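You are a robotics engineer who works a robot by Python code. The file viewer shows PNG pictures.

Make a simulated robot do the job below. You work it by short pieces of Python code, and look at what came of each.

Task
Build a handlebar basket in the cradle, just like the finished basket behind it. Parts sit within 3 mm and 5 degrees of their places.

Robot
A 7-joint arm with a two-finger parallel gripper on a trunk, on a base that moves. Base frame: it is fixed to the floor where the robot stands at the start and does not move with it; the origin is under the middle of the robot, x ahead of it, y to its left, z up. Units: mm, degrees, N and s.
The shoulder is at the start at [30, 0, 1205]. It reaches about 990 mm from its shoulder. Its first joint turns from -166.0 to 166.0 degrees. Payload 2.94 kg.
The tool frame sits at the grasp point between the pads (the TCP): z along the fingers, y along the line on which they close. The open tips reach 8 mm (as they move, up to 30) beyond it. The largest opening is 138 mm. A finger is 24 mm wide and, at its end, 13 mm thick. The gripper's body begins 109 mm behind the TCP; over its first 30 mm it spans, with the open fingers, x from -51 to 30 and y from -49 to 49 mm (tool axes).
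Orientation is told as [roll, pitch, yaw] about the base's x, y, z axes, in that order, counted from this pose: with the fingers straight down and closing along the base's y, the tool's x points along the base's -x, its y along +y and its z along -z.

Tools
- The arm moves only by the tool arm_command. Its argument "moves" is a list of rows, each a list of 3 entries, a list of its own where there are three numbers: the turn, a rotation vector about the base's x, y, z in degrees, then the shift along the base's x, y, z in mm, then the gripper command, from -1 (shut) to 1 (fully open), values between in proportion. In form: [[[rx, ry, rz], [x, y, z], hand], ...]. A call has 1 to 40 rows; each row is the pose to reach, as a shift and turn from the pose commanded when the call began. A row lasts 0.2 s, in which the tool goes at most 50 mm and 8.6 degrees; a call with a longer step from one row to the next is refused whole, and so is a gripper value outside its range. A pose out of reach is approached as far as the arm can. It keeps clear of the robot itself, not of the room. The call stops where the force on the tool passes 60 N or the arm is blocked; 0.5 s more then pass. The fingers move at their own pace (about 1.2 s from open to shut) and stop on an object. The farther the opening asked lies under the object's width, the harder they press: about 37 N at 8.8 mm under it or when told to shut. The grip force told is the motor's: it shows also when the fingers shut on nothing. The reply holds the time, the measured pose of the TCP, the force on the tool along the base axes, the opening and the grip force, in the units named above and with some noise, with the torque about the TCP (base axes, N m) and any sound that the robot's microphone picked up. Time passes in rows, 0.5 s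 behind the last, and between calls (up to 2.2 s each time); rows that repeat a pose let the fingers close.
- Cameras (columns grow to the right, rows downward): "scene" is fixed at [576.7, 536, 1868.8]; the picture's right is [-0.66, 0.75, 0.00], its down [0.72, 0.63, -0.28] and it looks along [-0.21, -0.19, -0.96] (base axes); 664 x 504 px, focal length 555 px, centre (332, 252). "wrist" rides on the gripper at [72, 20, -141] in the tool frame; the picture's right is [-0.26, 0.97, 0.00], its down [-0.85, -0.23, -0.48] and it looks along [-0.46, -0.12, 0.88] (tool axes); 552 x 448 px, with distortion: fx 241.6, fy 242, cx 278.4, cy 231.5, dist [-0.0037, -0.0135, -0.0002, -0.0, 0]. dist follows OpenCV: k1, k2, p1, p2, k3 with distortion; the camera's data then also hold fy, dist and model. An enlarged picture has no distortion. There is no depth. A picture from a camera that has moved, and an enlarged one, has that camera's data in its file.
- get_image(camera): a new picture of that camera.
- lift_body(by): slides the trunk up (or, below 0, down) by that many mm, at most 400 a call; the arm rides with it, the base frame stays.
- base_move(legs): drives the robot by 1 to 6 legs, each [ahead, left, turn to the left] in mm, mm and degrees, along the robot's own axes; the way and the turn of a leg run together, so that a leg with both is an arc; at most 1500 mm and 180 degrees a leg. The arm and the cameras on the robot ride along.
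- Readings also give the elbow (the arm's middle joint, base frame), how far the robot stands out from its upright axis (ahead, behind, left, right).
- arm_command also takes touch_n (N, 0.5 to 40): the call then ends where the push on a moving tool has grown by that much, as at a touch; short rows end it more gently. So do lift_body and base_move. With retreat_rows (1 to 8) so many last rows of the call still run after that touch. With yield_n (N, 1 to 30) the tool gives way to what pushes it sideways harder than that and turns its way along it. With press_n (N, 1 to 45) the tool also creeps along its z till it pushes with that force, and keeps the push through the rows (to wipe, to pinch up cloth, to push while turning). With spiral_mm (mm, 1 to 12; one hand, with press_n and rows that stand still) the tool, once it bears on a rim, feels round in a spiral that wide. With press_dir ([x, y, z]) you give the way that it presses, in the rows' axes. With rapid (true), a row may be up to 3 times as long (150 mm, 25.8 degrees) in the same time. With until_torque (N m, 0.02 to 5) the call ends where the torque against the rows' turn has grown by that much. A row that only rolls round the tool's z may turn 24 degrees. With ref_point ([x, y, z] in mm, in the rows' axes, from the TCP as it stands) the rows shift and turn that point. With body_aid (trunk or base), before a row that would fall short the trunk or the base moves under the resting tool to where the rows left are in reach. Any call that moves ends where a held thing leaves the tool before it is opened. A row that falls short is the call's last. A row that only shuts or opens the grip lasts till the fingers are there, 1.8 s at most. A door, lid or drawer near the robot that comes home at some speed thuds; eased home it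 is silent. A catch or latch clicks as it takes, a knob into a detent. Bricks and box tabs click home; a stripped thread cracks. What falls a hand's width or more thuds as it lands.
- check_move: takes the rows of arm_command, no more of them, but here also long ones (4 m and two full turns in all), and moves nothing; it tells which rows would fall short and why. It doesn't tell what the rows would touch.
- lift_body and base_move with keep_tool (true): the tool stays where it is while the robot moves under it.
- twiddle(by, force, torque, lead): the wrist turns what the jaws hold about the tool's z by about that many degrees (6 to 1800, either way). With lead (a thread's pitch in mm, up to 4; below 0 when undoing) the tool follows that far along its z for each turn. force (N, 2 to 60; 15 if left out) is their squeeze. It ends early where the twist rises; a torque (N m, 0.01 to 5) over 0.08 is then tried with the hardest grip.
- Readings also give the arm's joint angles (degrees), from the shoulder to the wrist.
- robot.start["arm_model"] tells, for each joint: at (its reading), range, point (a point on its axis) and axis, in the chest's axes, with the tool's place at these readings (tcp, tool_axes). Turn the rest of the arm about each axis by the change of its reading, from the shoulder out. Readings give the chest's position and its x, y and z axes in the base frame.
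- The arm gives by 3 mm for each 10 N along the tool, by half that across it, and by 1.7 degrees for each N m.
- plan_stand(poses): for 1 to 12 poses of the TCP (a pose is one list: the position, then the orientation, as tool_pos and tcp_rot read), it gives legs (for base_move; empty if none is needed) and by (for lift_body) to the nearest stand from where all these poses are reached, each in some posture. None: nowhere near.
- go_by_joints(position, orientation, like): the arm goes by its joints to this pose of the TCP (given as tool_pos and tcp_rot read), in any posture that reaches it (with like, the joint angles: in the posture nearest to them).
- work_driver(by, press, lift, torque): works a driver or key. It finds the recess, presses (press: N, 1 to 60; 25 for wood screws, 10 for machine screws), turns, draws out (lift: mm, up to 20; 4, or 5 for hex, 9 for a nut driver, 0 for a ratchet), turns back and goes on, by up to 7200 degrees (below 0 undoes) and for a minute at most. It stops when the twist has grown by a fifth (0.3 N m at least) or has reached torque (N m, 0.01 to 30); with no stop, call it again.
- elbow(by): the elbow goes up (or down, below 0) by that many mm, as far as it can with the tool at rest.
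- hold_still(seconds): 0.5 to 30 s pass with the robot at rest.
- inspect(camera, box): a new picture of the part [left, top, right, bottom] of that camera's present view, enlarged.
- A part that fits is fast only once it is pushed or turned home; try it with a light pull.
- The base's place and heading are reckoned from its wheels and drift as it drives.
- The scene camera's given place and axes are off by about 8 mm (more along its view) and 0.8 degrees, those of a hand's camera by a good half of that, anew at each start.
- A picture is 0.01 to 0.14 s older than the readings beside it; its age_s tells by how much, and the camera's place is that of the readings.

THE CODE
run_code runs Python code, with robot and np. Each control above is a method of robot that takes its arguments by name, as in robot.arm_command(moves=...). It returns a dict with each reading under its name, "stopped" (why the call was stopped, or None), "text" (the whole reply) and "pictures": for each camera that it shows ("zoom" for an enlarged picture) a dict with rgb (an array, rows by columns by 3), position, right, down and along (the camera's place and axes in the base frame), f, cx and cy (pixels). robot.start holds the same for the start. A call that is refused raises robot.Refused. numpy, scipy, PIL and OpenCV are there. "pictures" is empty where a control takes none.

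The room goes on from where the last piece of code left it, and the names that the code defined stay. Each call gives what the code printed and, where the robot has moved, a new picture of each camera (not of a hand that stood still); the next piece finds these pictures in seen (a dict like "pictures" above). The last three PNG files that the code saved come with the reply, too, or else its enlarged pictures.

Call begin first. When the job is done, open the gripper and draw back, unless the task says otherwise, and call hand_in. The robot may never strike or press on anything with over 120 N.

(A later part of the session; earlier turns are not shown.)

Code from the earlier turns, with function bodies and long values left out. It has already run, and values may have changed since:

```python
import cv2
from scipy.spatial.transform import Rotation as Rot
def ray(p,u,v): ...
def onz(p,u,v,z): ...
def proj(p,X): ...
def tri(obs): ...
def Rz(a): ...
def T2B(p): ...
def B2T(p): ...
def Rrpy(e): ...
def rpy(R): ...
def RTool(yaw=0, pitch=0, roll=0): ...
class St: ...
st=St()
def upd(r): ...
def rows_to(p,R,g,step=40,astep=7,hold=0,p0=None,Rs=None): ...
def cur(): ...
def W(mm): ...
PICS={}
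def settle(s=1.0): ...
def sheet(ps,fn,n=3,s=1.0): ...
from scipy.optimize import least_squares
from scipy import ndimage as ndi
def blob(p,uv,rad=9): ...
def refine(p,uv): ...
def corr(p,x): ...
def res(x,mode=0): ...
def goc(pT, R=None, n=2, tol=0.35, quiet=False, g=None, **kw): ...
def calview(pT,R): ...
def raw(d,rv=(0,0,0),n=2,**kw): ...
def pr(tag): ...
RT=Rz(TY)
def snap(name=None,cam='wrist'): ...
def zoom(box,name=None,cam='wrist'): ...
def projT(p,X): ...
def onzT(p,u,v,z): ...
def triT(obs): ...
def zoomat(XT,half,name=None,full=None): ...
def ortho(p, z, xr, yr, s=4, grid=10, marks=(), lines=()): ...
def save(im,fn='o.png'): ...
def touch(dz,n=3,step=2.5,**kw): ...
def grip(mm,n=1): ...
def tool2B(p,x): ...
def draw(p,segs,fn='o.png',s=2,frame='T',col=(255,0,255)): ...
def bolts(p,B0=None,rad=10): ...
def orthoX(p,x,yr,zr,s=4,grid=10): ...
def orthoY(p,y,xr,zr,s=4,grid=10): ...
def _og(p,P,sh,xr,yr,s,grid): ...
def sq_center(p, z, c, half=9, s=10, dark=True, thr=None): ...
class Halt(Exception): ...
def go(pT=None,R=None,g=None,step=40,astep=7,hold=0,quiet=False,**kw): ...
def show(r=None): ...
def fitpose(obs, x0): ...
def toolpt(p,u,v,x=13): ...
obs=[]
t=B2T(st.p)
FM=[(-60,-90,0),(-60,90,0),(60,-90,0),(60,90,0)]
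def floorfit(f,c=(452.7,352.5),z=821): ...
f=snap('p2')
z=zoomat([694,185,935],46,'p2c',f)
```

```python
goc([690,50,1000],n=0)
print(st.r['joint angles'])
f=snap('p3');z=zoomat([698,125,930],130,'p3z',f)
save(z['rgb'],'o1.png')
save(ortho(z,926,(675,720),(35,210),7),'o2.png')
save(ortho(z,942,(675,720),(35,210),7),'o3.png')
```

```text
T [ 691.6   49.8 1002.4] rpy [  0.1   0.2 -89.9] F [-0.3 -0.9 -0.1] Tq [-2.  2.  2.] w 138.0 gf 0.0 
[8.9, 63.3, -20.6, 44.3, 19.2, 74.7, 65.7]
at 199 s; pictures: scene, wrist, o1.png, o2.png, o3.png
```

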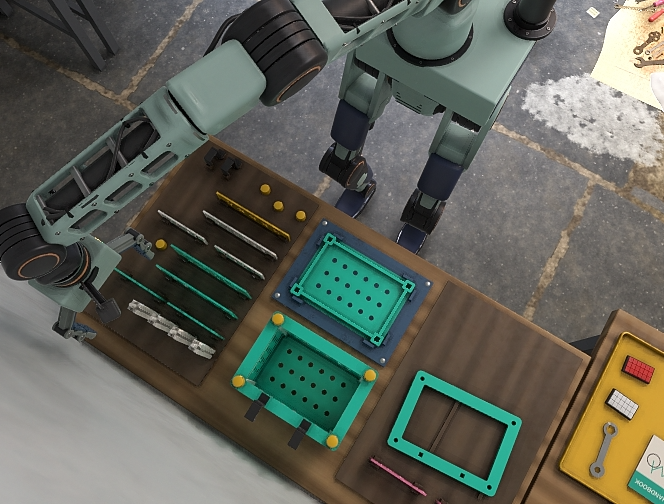

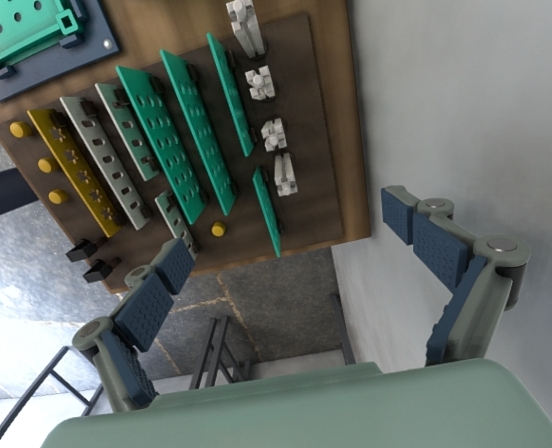

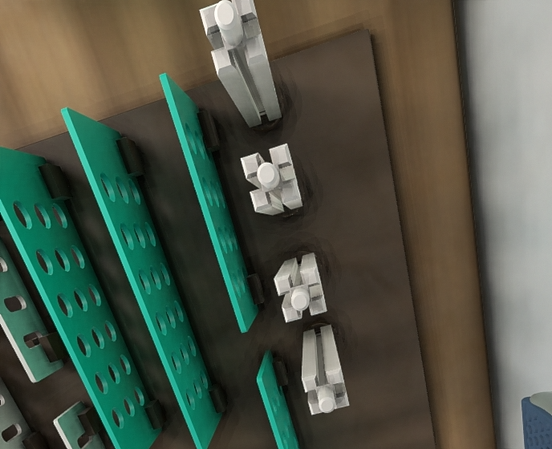

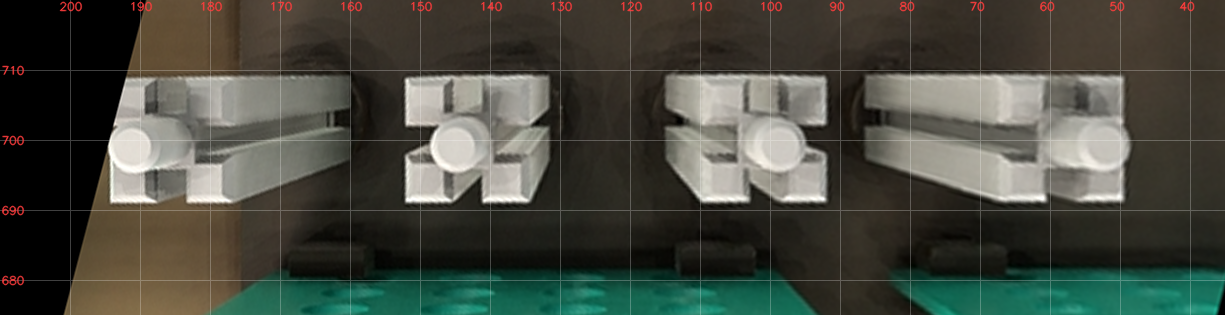

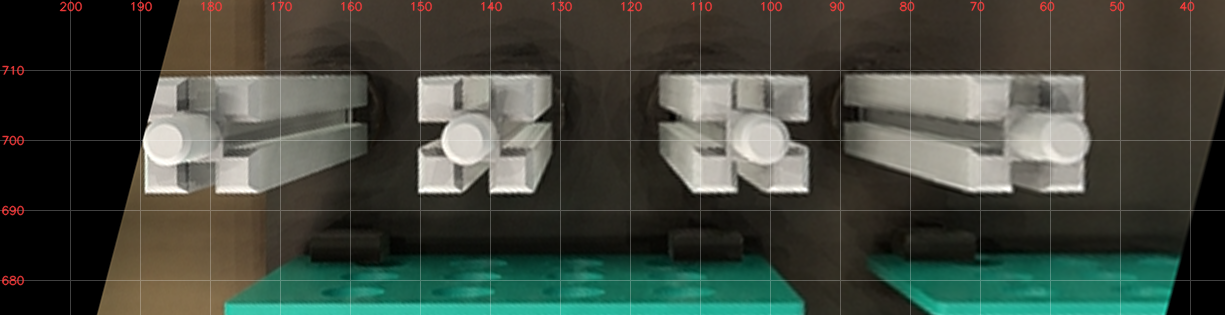

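```python
a,c,b=PICS['p2z'],PICS['p2c'],PICS['p3z']
print('pin4',triT([(c,320,210),(b,225,13)]))
print('pin3',triT([(a,319,320.5),(b,267,174)]))
print('shoulder3',triT([(a,295,339),(b,256,212)]),triT([(a,357,325),(b,302,206)]))
print('foot3 by y',[onzT(a,326,193,z) for z in (812,818)], [onzT(b,330,325,z) for z in (812,818)])
save(orthoX(PICS['po0z'],691,(30,210),(790,960),5),'o1.png')
```

```text
pin4 (array([699.99, 186.56, 942.01]), [0.1, 0.1])
pin3 (array([700.06, 143.55, 941.1 ]), [0.1, 0.1])
shoulder3 (array([691.49, 134.14, 922.43]), [0.2, 0.2]) (array([709.12, 131.67, 916.5 ]), [0.0, 0.0])
foot3 by y [array([709.45, 150.33, 812.  ]), array([709.43, 151.38, 818.  ])] [array([708.72,  64.82, 812.  ]), array([708.75,  65.94, 818.  ])]
at 199 s; pictures: o1.png
```

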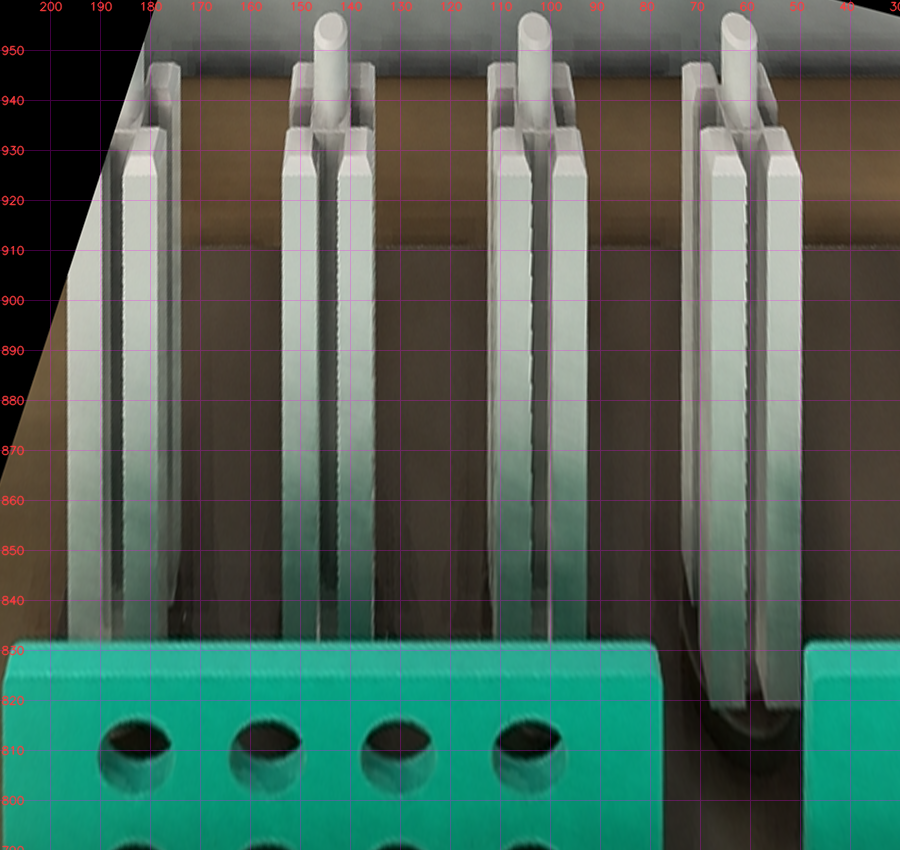

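```python
grip(36)
goc([700.2,186.5,1020],RTool(-90),n=0)
base=cur()
for k in range(3):
    out=[]
    for dz in [-10,-10,-10,30]:
        raw((0,0,dz),n=2);out.append(B2T(st.p)-base)
    print(np.round(out,1).tolist())
for k in range(2):
    r=upd(robot.arm_command(moves=[[[0,0,0],[0,0,-2.*(i+1)],st.g] for i in range(15)]));print(B2T(st.p)-base)
    settle(1);print(' ',B2T(st.p)-base)
    raw((0,0,30))
st.cp=T2B(base)
```

```text
T [ 698.   186.3 1018.5] rpy [  0.1   0.2 -89.9] F [-1.1  0.2  0.1] Tq [1. 1. 0.] w 36.3 gf 0.0 
[[-0.3, 0.8, -10.7], [-0.3, 0.7, -20.1], [-0.1, 1.3, -30.9], [0.5, -1.1, 0.7]]
[[0.6, -1.1, -9.1], [1.4, 0.1, -21.2], [1.3, 0.1, -29.2], [-0.4, 0.5, -0.3]]
[[0.5, 0.9, -9.4], [0.8, 1.5, -18.7], [0.7, 1.2, -27.9], [1.0, 3.4, 0.5]]
[ -0.23  -0.16 -30.  ]
  [ -0.23  -0.16 -29.6 ]
[  0.08  -0.12 -29.6 ]
  [  0.    0.  -29.6]
at 220 s; pictures: scene, wrist
```

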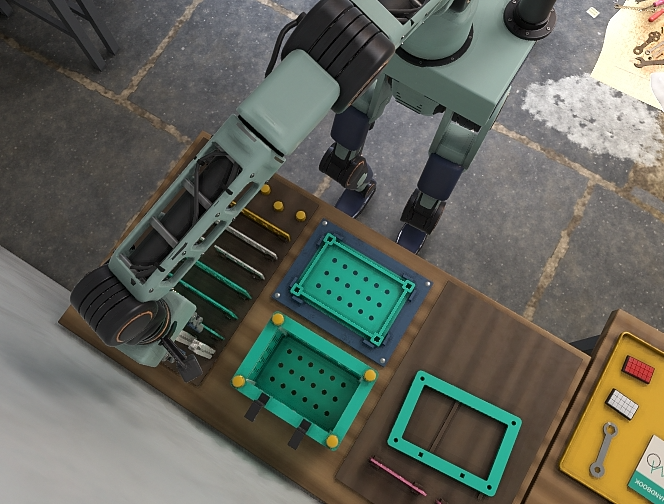

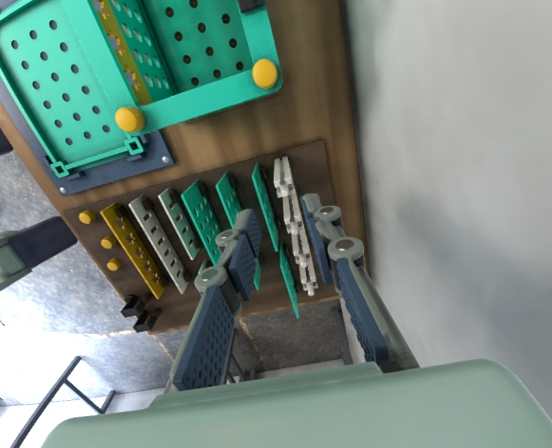

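```python
def fine(pT,R=None,tol=0.5,ztol=1.2,n=12,gain=0.7,quiet=False,atol=0.3):
    pT=np.array(pT,float)
    for i in range(n):
        e=pT-B2T(st.p)
        rv=np.zeros(3) if R is None else B2T(Rot.from_matrix(R@st.R.T).as_rotvec(degrees=True))
        if np.linalg.norm(e[:2])<tol and abs(e[2])<ztol and np.linalg.norm(rv)<atol: break
        r=raw(e*gain,rv*gain if np.linalg.norm(rv)>=atol*.6 else (0,0,0),n=2)
        if r['stopped']: show();raise Halt(r['stopped'])
    st.cp=st.p.copy(); st.cR=st.R.copy() if R is None else R
    if not quiet: print('fine',i,end=' ');show()
go([700.2,186.5,985],quiet=True);fine([700.2,186.5,985],RTool(-90),tol=1)
r=go([700.2,186.5,912],step=5,touch_n=5)
assert not r['stopped']
fine([700.2,186.5,912],RTool(-90))
f=snap('pg0');z=zoom([200,130,380,276],'pg0z')
```

```text
fine 6 T [700.3 186.  984.8] rpy [  0.1   0.1 -89.9] F [ 0.4 -0.5 -0.1] Tq [ 1.  3. -2.] w 36.3 gf 0.1 
T [701.7 186.9 912.3] rpy [  0.1   0.1 -89.9] F [0.  0.6 0.4] Tq [2. 3. 1.] w 36.3 gf 0.0 
fine 11 T [699.9 186.6 913.7] rpy [  0.1   0.1 -89.9] F [-0.8  0.3  0.3] Tq [-0. -1.  2.] w 36.3 gf 0.1
at 234 s; pictures: scene, wrist, 348_zoom.png
```

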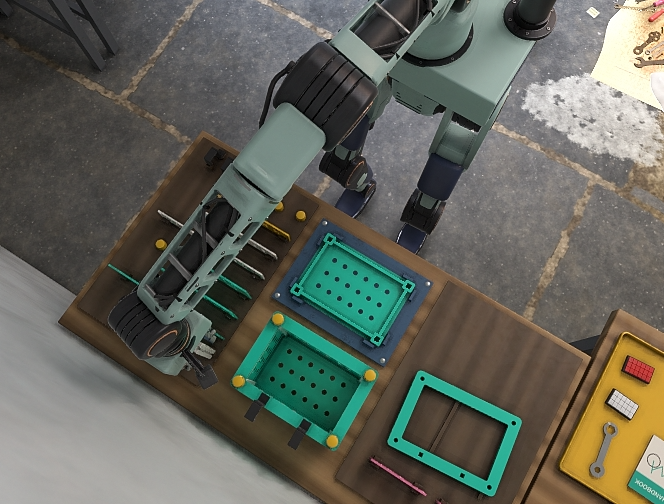

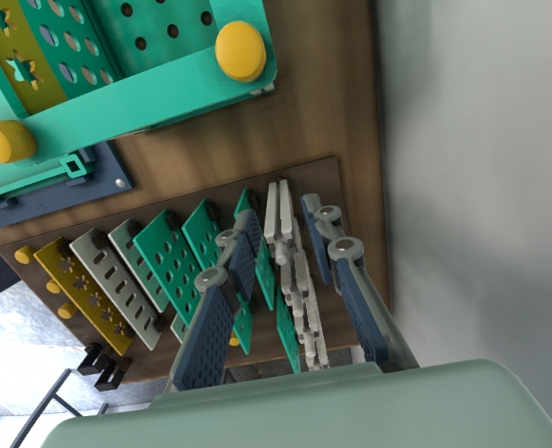

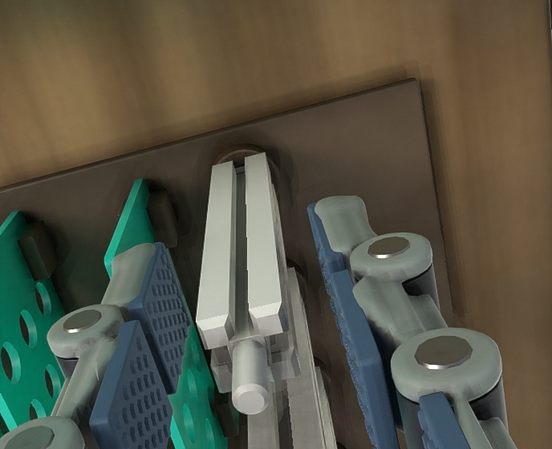

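```python
def box(c,hx,hy,z0,z1):
    P=lambda sx,sy,z:(c[0]+sx*hx,c[1]+sy*hy,z)
    L=[[P(-1,-1,z),P(-1,1,z),P(1,1,z),P(1,-1,z),P(-1,-1,z)] for z in(z0,z1)]
    return L+[[P(a,b,z0),P(a,b,z1)] for a in(-1,1) for b in(-1,1)]
draw(PICS['pg0z'],box((700.2,186.5),9,9,817,924)+[[(700.2,186.5,942)]],'o1.png')
grip(0,1);show()
r=go(cur()+[0,0,25],step=3,touch_n=15)
settle(.5);show()
f=snap('pg1');z=zoom([200,130,380,276],'pg1z')
save(z['rgb'],'o2.png')
```

```text
T [700.  186.6 913.7] rpy [  0.1   0.1 -89.9] F [-0.4 -0.   0.7] Tq [-4.  2.  3.] w 18.0 gf 36.9 
T [698.7 186.6 937. ] rpy [  0.1   0.1 -89.9] F [-0.9 -0.3  0. ] Tq [ 1.  1. -1.] w 18.0 gf 37.0 
T [698.8 186.6 936.9] rpy [  0.1   0.1 -89.9] F [ 0.2 -0.4  0. ] Tq [-2. -1.  1.] w 18.0 gf 37.0
at 237 s; pictures: scene, wrist, o1.png, o2.png
```

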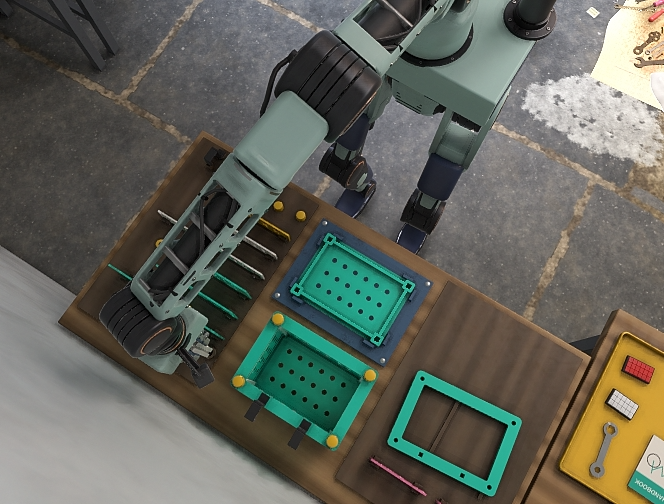

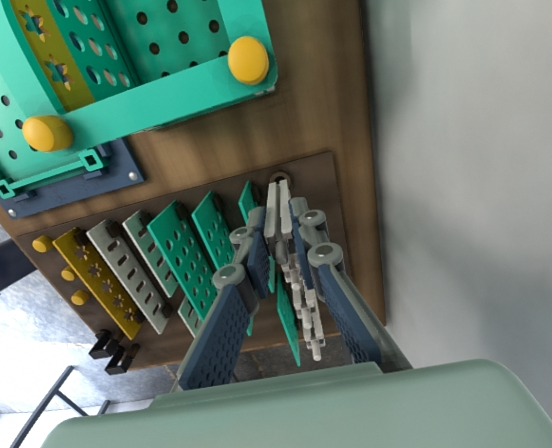

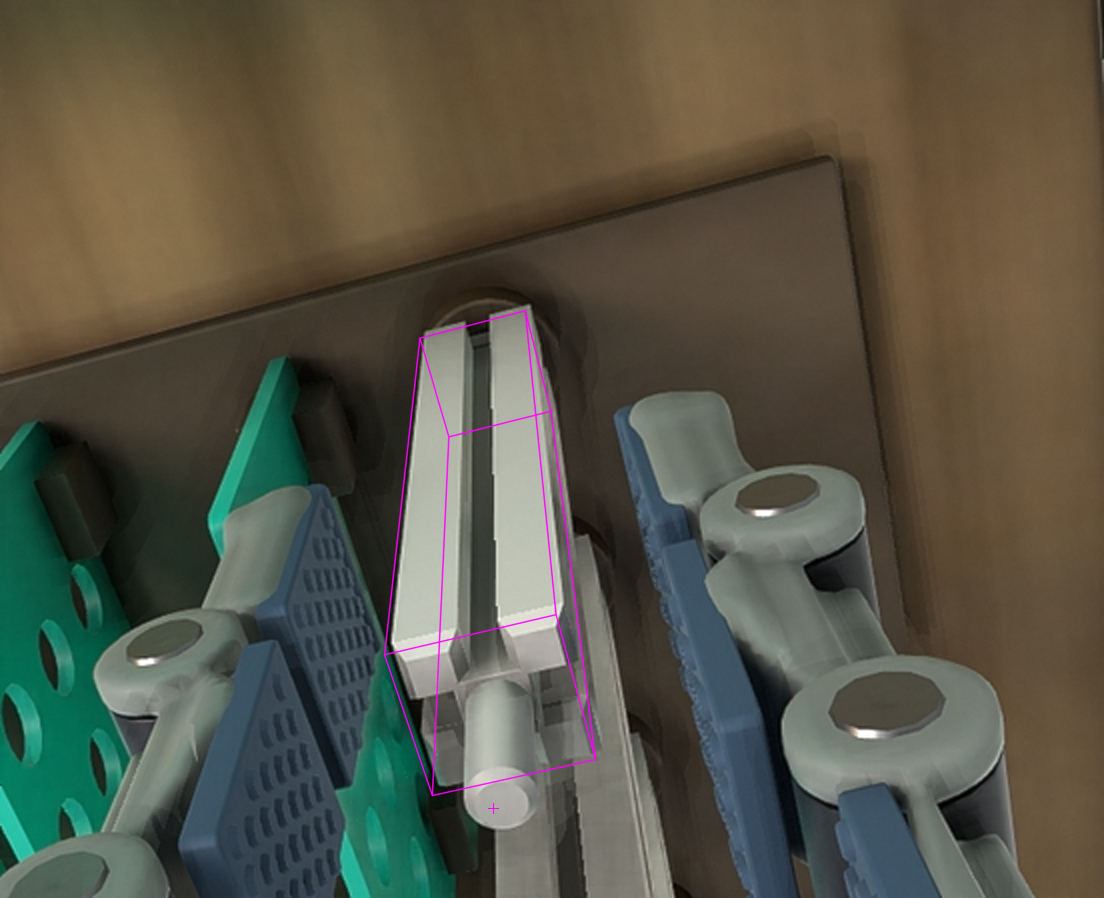

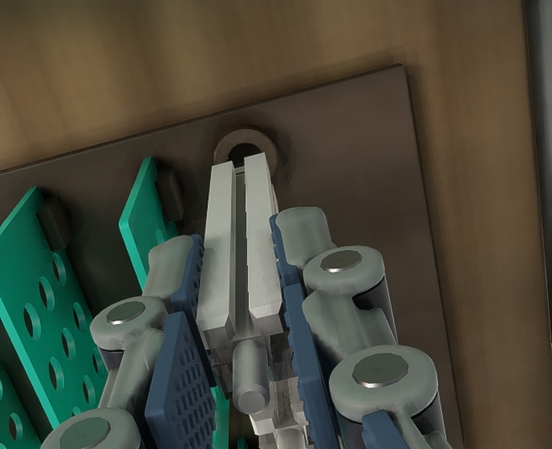

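```python
def toolz(p,u,v,z):
    o,d=ray(p,u,v);o=p['tR'].T@(o-p['tp']);d=p['tR'].T@d
    return o+d*(z-o[2])/d[2]
p=PICS['pg1z']
for z_ in (95,98,101): print(z_,toolz(p,212.5,165,z_),toolz(p,265,152.5,z_))
go([700,186.5,1030],step=20,quiet=True)
go([512,200,1030],step=25,quiet=True)
go([512,442,1000],step=25,quiet=True)
go([512.1,441.6,945],step=15,quiet=True)
fine([512.1,441.6,942],RTool(-90))
f=snap('ph0');z=zoomat([512,445,825],46,'ph0z',f)
z2=zoomat([452,400,821],170,'ph0w',f)
draw(z,box((512.1,442.1),10,10,811,821)[1:2],'o1.png')
save(z2['rgb'],'o2.png')
```

```text
95 [ 9.55 -7.   95.  ] [ 9.14 10.77 95.  ]
98 [ 8.68 -7.34 98.  ] [ 8.27 10.65 98.  ]
101 [  7.82  -7.68 101.  ] [  7.4   10.54 101.  ]
fine 11 T [512.  441.3 943.6] rpy [  0.1   0.1 -89.9] F [ 0.6 -0.2 -0.2] Tq [-1.  1.  1.] w 18.0 gf 37.4
at 251 s; pictures: scene, wrist, o1.png, o2.png
```

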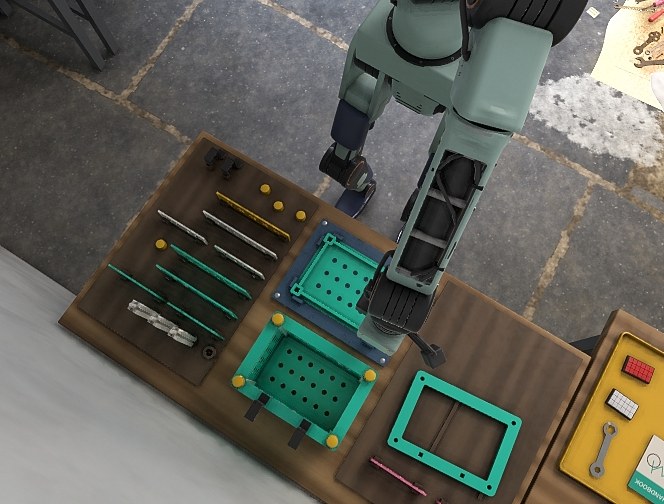

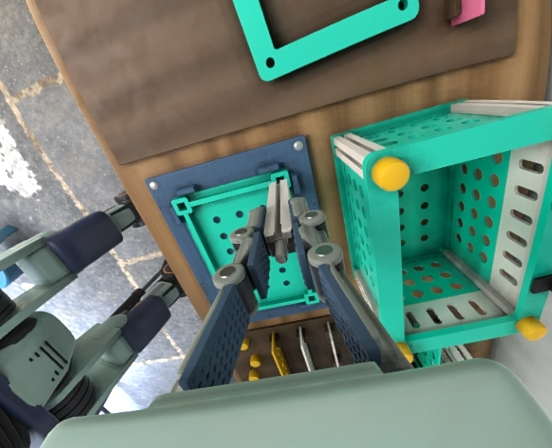

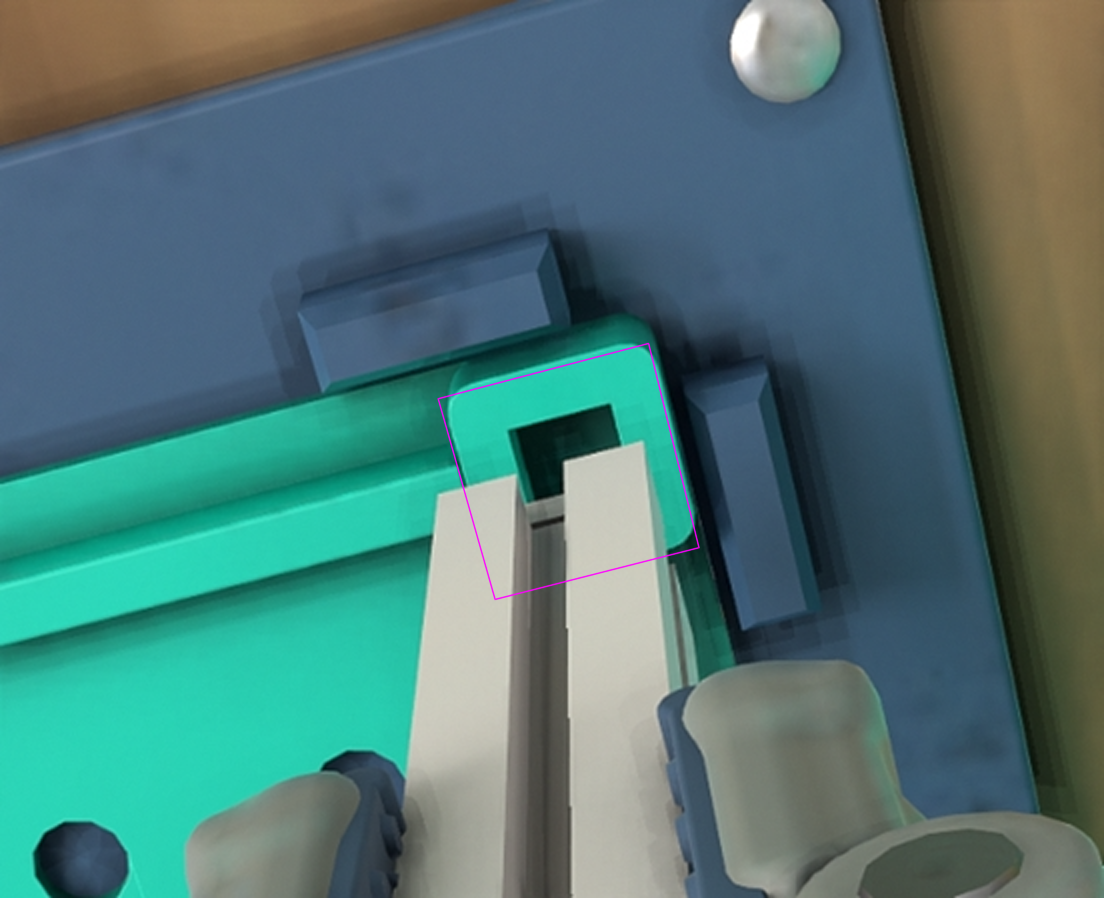

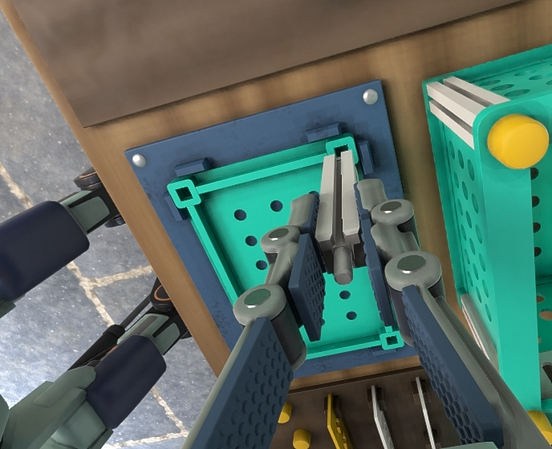

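```python
p=PICS['ph0z']
h=lambda u,v:((u+.5)/2-.5,(v+.5)/2-.5)
for L in (95,98,101):
    a=onzT(p,*h(438,494),B2T(p['tp'])[2]-L);b=onzT(p,*h(643,441),B2T(p['tp'])[2]-L);print(L,a,b,np.linalg.norm(a-b),(a+b)/2-[0,9,0])
a=onzT(p,*h(510,430),821);b=onzT(p,*h(611,404),821);print(a,b,np.linalg.norm(a-b),(a+b)/2-[0,5,0])
```

```text
95 [502.76 451.28 848.6 ] [520.5  451.28 848.6 ] 17.73806557380651 [511.63 442.28 848.6 ]
98 [502.43 450.42 845.6 ] [520.39 450.42 845.6 ] 17.962309612430573 [511.41 441.42 845.6 ]
101 [502.09 449.56 842.6 ] [520.28 449.56 842.6 ] 18.18655365105458 [511.18 440.56 842.6 ]
[507.78 447.53 821.  ] [517.44 447.5  821.  ] 9.658682393448917 [512.61 442.51 821.  ]
at 251 s; pictures: none, as the robot has not moved
```

```python
p=PICS['ph0z'];print(toolz(p,*h(438,494),98),toolz(p,*h(643,441),98))
for n in ['pg1','pg1z','ph0','ph0z']:
    p=PICS[n];print(n,p['tR'].T@(p['position']-p['tp']),np.round(p['tR'].T@p['along'],4).tolist(),p['f'],p['cx'],p['cy'],p['age_s'])
a=cv2.resize(PICS['pg1']['rgb'][160:280,230:340],None,fx=5,fy=5,interpolation=cv2.INTER_CUBIC)
b=cv2.resize(PICS['ph0']['rgb'][160:280,230:340],None,fx=5,fy=5,interpolation=cv2.INTER_CUBIC)
sheet([a,b],'o1.png',2)
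```

```text
[ 9.   -9.78 98.  ] [ 8.99  8.18 98.  ]
pg1 [  78.13   19.78 -142.84] [-0.4596, -0.1188, 0.8801] 241.6 278.4 231.5 0.098
pg1z [  78.13   19.78 -142.84] [-0.4596, -0.1188, 0.8801] 738.9 240.3 311.8 0.098
ph0 [  78.3    17.67 -142.14] [-0.4605, -0.1205, 0.8794] 241.6 278.4 231.5 0.093
ph0z [  78.3    17.67 -142.14] [-0.4605, -0.1205, 0.8794] 1448.0 272.5 535.9 0.093
at 251 s; pictures: o1.png
```

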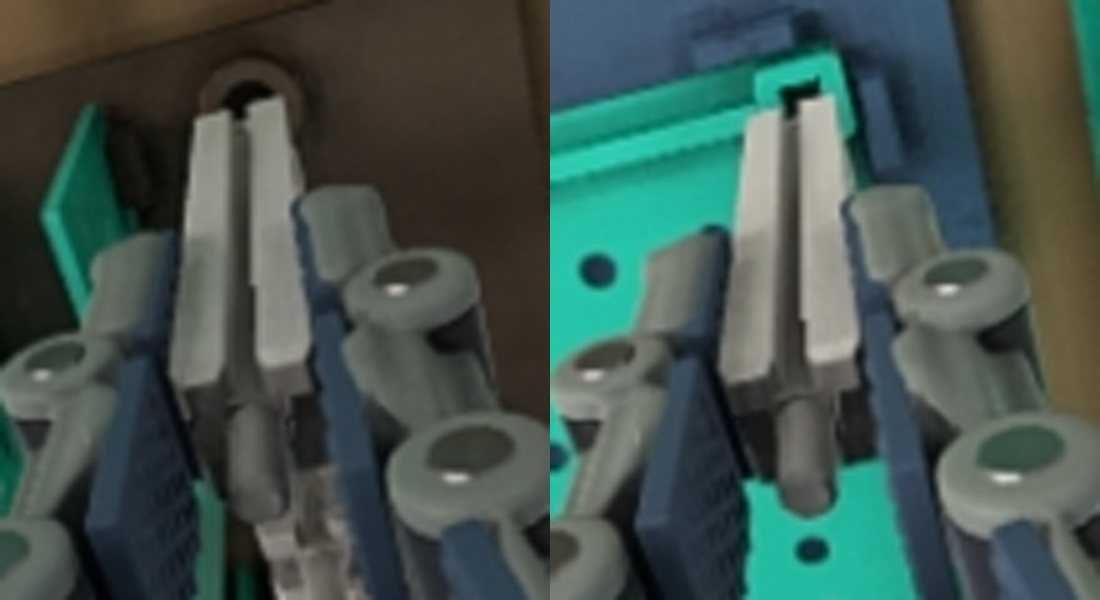

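```python
cmd=np.zeros(3);p0=B2T(st.p);rec=[]
for d in [(0,0,0),(0.7,0,0),(0.7,0,0),(0.7,0,0),(0,0.7,0),(0,0.7,0),(0,0.7,0),(-0.7,0,0),(-0.7,0,0),(-0.7,0,0),(0,-0.7,0),(0,-0.7,0),(0,-0.7,0)]:
    raw(d,n=3);cmd+=d
    f=snap();z=zoomat([392,442,821],46,None,f)
    q=sq_center(z,821,(392,442),s=20)
    if not rec: c0=B2T(z['position']);q0=q[:2]
    true=(B2T(z['position'])-c0)[:2]-(q[:2]-q0)
    rec.append(1)
    print('cmd',cmd[:2],'tcp',(B2T(st.p)-p0),'cam',B2T(z['position'])-c0,'seen',true,'sock',q[:2])
save(z['rgb'],'o1.png')
```

```text
cmd [0. 0.] tcp [0.  0.  0.1] cam [0. 0. 0.] seen [0. 0.] sock [392.05 442.48]
cmd [0.7 0. ] tcp [-0.31  0.56 -1.  ] cam [ 2.11  0.44 -1.71] seen [-0.02  0.47] sock [394.18 442.45]
cmd [1.4 0. ] tcp [-0.31  0.56 -0.9 ] cam [ 2.12  0.54 -1.61] seen [-0.05  0.47] sock [394.23 442.55]
cmd [2.1 0. ] tcp [ 0.14  0.79 -0.7 ] cam [ 1.29 -0.73  0.6 ] seen [-0.03  0.39] sock [393.38 441.35]
cmd [2.1 0.7] tcp [ 1.34  2.41 -1.4 ] cam [ 2.99  2.01 -2.1 ] seen [0.24 0.66] sock [394.8  443.82]
cmd [2.1 1.4] tcp [ 0.45  0.83 -2.  ] cam [ 0.83  1.79 -1.4 ] seen [0.55 1.21] sock [392.32 443.05]
cmd [2.1 2.1] tcp [ 1.18  3.25 -1.3 ] cam [ 1.84  2.93 -2.01] seen [1.49 2.21] sock [392.4 443.2]
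cmd [1.4 2.1] tcp [ 0.53  2.45 -0.2 ] cam [1.61 1.74 0.9 ] seen [0.26 1.69] sock [393.4  442.52]
cmd [0.7 2.1] tcp [ 0.53  2.45 -0.3 ] cam [1.61 1.74 0.8 ] seen [0.36 1.74] sock [393.3  442.48]
cmd [-0.   2.1] tcp [ 0.51  3.46 -1.1 ] cam [ 0.02  2.43 -0.6 ] seen [-0.11  2.41] sock [392.18 442.5 ]
cmd [-0.   1.4] tcp [-1.78  3.16  1.2 ] cam [0.71 2.31 0.5 ] seen [-1.11  1.55] sock [393.88 443.24]
cmd [-0.   0.7] tcp [ 0.03  0.2  -0.3 ] cam [-0.88  0.76 -0.31] seen [-0.86  0.54] sock [392.02 442.7 ]
cmd [-0. -0.] tcp [-0.82  1.67 -2.  ] cam [ 0.15 -0.33 -1.1 ] seen [-0.7  0.2] sock [392.9  441.95]
at 260 s; pictures: scene, wrist, o1.png
```

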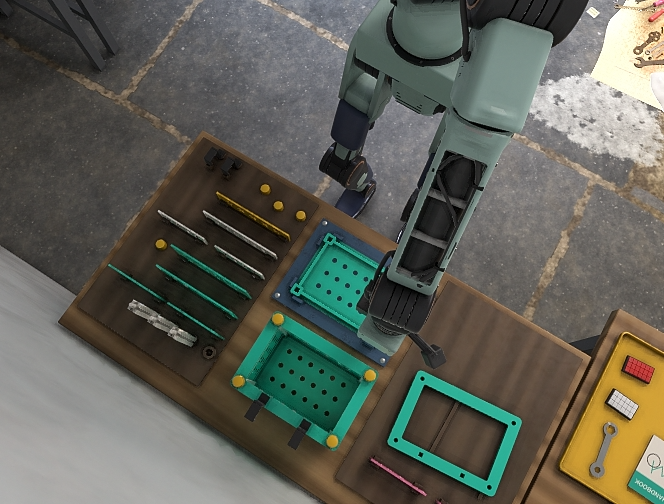

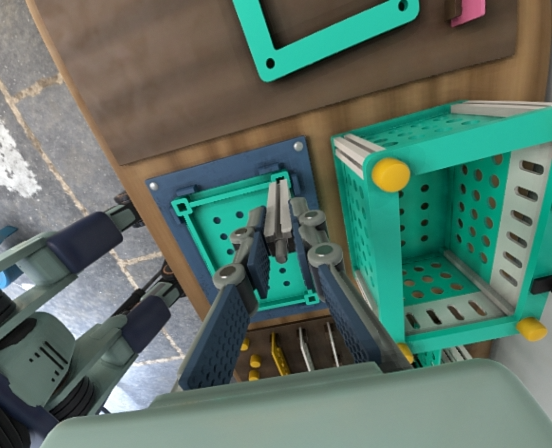

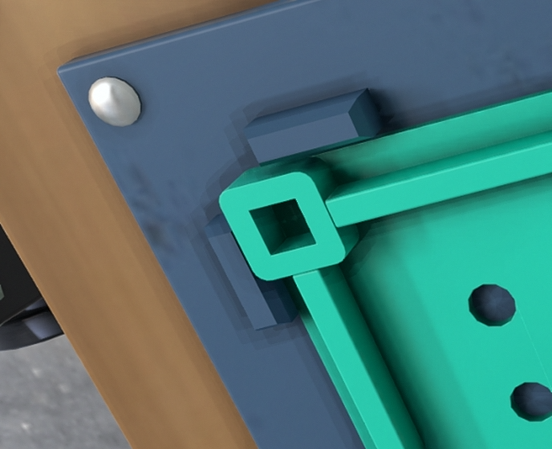

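```python
def edgefit(p,segs,x0=(0,0,0,0),free=(0,1),r=3.0,c=None,iters=3,npts=14,sig=1.0):
    # fit shift (dx,dy,dz,dyaw) of 3D segments (T frame) to picture edges; r = search radius in mm
    im=ndi.gaussian_filter(p['rgb'].astype(np.float32),(sig,sig,0))
    P=[];Dv=[]
    for a,b in segs:
        a=np.array(a,float);b=np.array(b,float)
        for t in np.linspace(0,1,npts): P.append(a+(b-a)*t);Dv.append((b-a)/np.linalg.norm(b-a))
    P=np.array(P);Dv=np.array(Dv);c=P.mean(0) if c is None else np.array(c,float)
    tf=lambda x,Q:(Q-c)@Rz(x[3]).T+c+x[:3]
    x=np.array(x0,float);free=list(free)
    for it in range(iters):
        Q=tf(x,P);uv=projT(p,Q);d=projT(p,tf(x,P+Dv))-uv;d/=np.linalg.norm(d,axis=1)[:,None]
        nrm=np.stack([-d[:,1],d[:,0]],1)
        sc=p['f']/np.median((Q@RT.T-p['position'])@p['along']);rp=max(2.5,r*sc/(1+it*1.2))
        ts=np.arange(-rp-1,rp+1.01,0.25)
        S=uv[:,None]+nrm[:,None]*ts[None,:,None]
        v=cv2.remap(im,S[...,0].astype(np.float32),S[...,1].astype(np.float32),cv2.INTER_CUBIC)
        g=np.linalg.norm(v[:,4:]-v[:,:-4],axis=2);tt=ts[2:-2]
        k=(g*np.exp(-0.3*(tt/rp)**2)).argmax(1);gm=g[np.arange(len(k)),k]
        E=uv+nrm*tt[k][:,None];ok=(gm>4)&(k>0)&(k<len(tt)-1)
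        def f(y):
            xx=x.copy();xx[free]=y
            return (((projT(p,tf(xx,P))-E)*nrm).sum(1))[ok]
        s=least_squares(f,x[free],loss='cauchy',f_scale=0.7);x[free]=s.x
    out=[[tf(x,np.array([a],float))[0],tf(x,np.array([b],float))[0]] for a,b in segs]
    return x,out,(round(float(np.median(np.abs(s.fun))),2),round(float(ok.mean()),2))
def rel(d,rv=(0,0,0),step=3,hold=2,**kw):
    d=np.array(d,float);rv=np.array(rv,float);n=int(max(1,np.ceil(np.linalg.norm(d)/step),np.ceil(np.linalg.norm(rv)/5)))
    rows=[[list(map(float,T2B(rv*(i+1)/n))),list(map(float,T2B(d*(i+1)/n))),float(st.g)] for i in range(n)]
    r=upd(robot.arm_command(moves=rows+[rows[-1]]*hold,**kw))
    if r['stopped'] or 'press_n' in kw: st.cp=st.p.copy()
    else: st.cp=st.cp+T2B(d)
    st.cR=Rot.from_rotvec(T2B(rv),degrees=True).as_matrix()@st.cR
    if r['stopped'] and not kw: show();raise Halt(r['stopped'])
    return r
CAMZ=142.8
def postoff(sock,L=98,fn='o1.png'):
    f=snap();t=B2T(f['position'])+B2T(st.R@[-78.3,-18.7,CAMZ]) # tcp as the camera has it
    z=zoomat([t[0],t[1]+3,(t[2]-L+821)/2],46,None,f)
    zf=t[2]-L;x,y=t[:2]
    S=[[(x-8.5,y+9,zf),(x-3,y+9,zf)],[(x+3,y+9,zf),(x+8.5,y+9,zf)],[(x-9,y+9,zf+1),(x-9,y+9,zf+25)],[(x+9,y+9,zf+1),(x+9,y+9,zf+25)]]
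    a,oa,ea=edgefit(z,S,r=2)
    sx,sy=sock
    S=[[(sx-4,sy+5,821),(sx+4,sy+5,821)],[(sx-5,sy+4.6,821),(sx-5,sy+2,821)],[(sx+5,sy+4.6,821),(sx+5,sy+2,821)],[(sx-7,sy+10,821),(sx+7,sy+10,821)]]
    b,ob,eb=edgefit(z,S,r=2.5)
    d=np.array([sx+b[0]-x-a[0],sy+b[1]-y-a[1]])
    draw(z,oa+ob,fn);print('post',a[:2],ea,'sock',b[:2],eb,'offset',d)
    return d
d=postoff((512.1,442.1))
```

```text
post [0.54 0.09] (0.01, 1.0) sock [ 0.77 -0.13] (0.32, 1.0) offset [1.16 0.95]
at 260 s; pictures: o1.png
```

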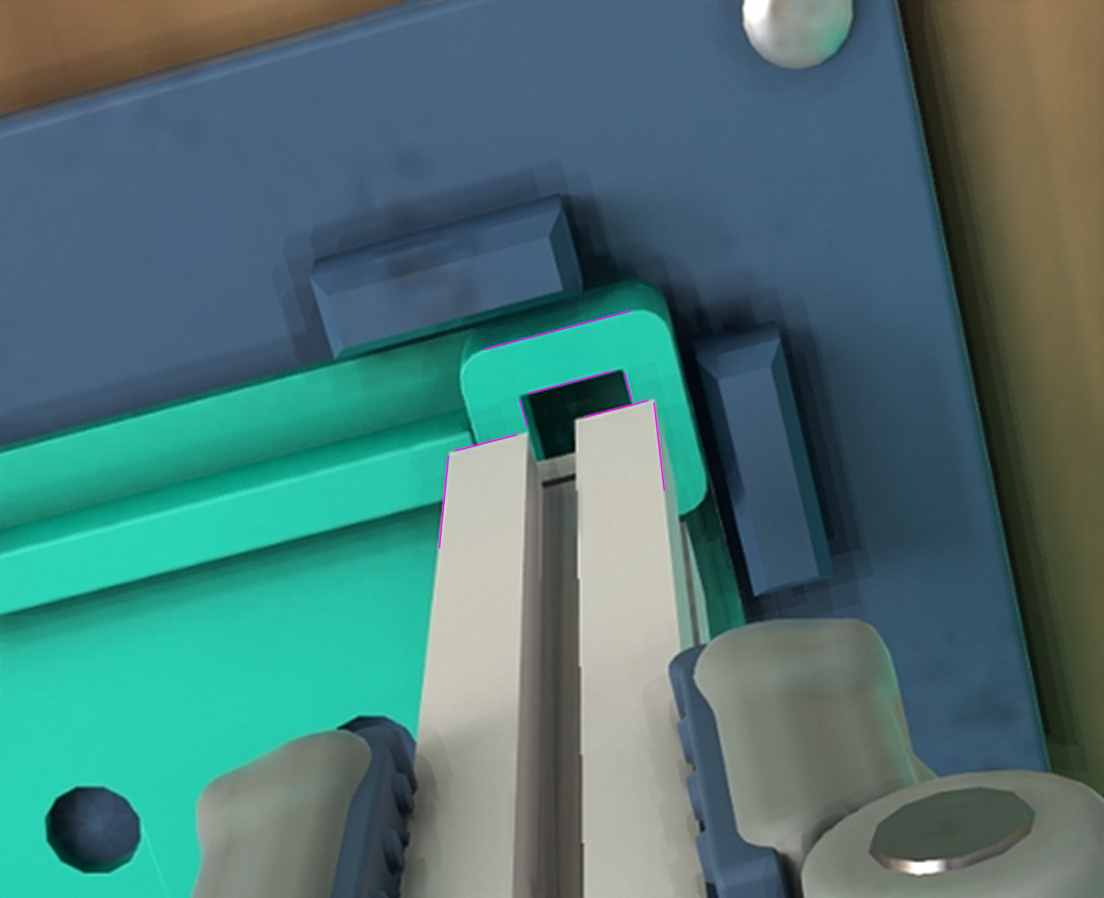

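```python
rel([d[0],d[1],-7]);show()
d=postoff((512.1,442.1))
if np.linalg.norm(d)>0.4: rel([d[0],d[1],0]);d=postoff((512.1,442.1))
r=rel([0,0,-20],step=1.5,hold=0,touch_n=5);show()
z=zoomat([512,445,825],46)
save(z['rgb'],'o2.png')
```

```text
T [513.  442.3 935.4] rpy [  0.1   0.1 -89.9] F [-0.2  0.5 -1. ] Tq [5. 0. 3.] w 18.0 gf 36.9 
post [ 0.82 -0.11] (0.05, 1.0) sock [1.06 0.35] (0.31, 0.79) offset [0.32 0.76]
post [ 0.47 -0.41] (0.04, 1.0) sock [2.57 1.12] (0.27, 0.64) offset [1.47 0.13]
T [513.8 444.8 918.6] rpy [  0.1   0.1 -89.9] F [-0.8 -0.6  0.3] Tq [-3.  5. -1.] w 18.0 gf 36.8 STOP stopped in row 14: the force on the tool changed by as much as was asked; the commanded pose now lies on the row's line, as far along as the tool got
    ['heard: snap']
at 265 s; pictures: scene, wrist, o1.png, o2.png
```

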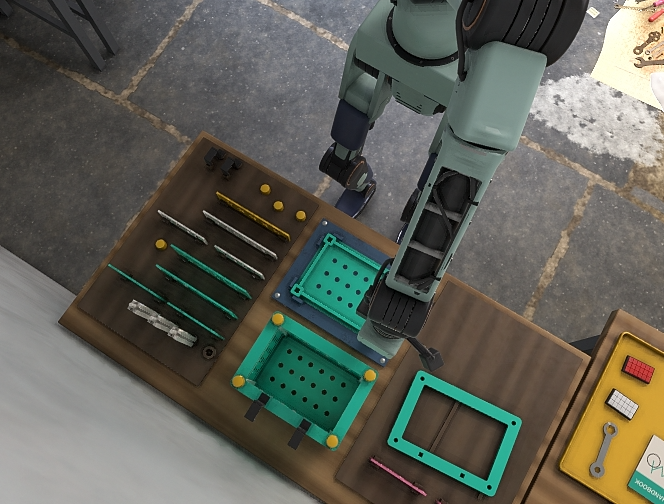

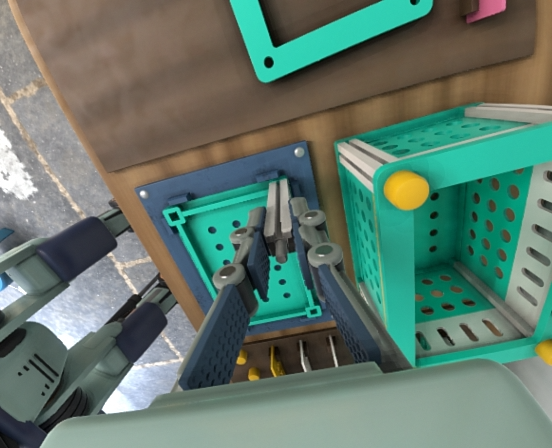

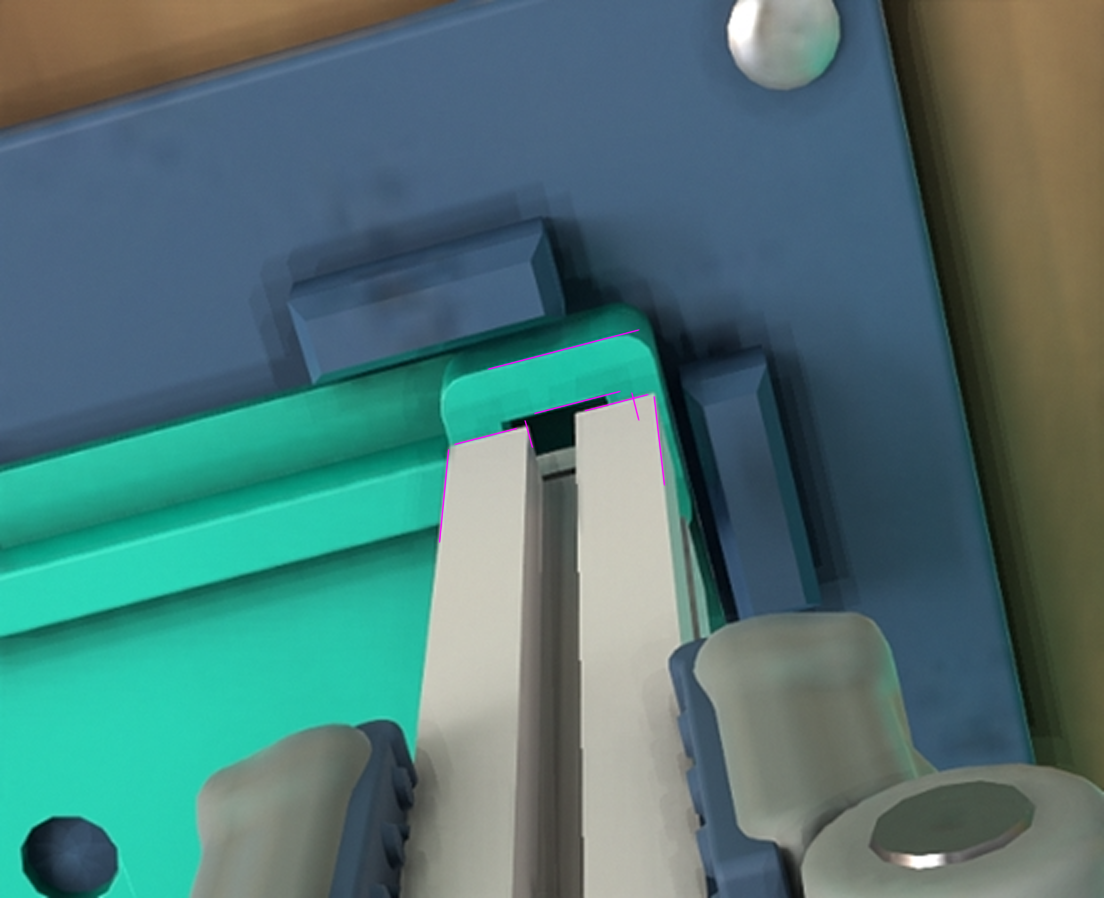

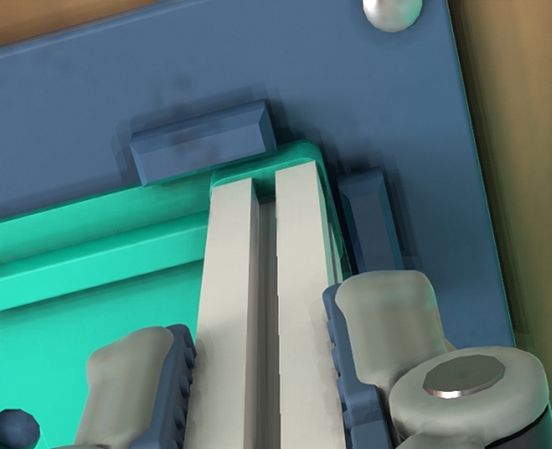

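```python
def press(n=15,rows=5,**kw):
    r=upd(robot.arm_command(moves=[[[0,0,0],[0,0,0],float(st.g)]]*rows,press_n=n,**kw));st.cp=st.p.copy();show();return r
press(15)
rel([0,0,3.5]);show()
grip(40);show()
go([cur()[0],cur()[1],1010],step=15)
f=snap();z=zoomat([512,442,880],70,None,f)
draw(z,box((512.1,442.1),9,9,821,928)+[[(512.1,442.1,946)]])
```

```text
T [514.  444.9 918.5] rpy [  0.   0. -90.] F [-1.1 -0.4 15.3] Tq [-11.  22.   2.] w 18.0 gf 36.7 
T [513.9 444.8 918.5] rpy [  0.2   0.1 -89.9] F [-0.5  0.9  7.6] Tq [-2.  8.  1.] w 18.0 gf 37.2 
T [513.8 444.8 918.6] rpy [  0.1   0.1 -89.9] F [ 0.6 -0.3 -0.3] Tq [ 2. -1.  4.] w 40.6 gf 0.0 
T [ 513.5  443.9 1006.3] rpy [  0.2   0.1 -89.9] F [0.2 0.7 1. ] Tq [-2.  3. -2.] w 39.8 gf 0.0
at 270 s; pictures: scene, wrist, o.png
```

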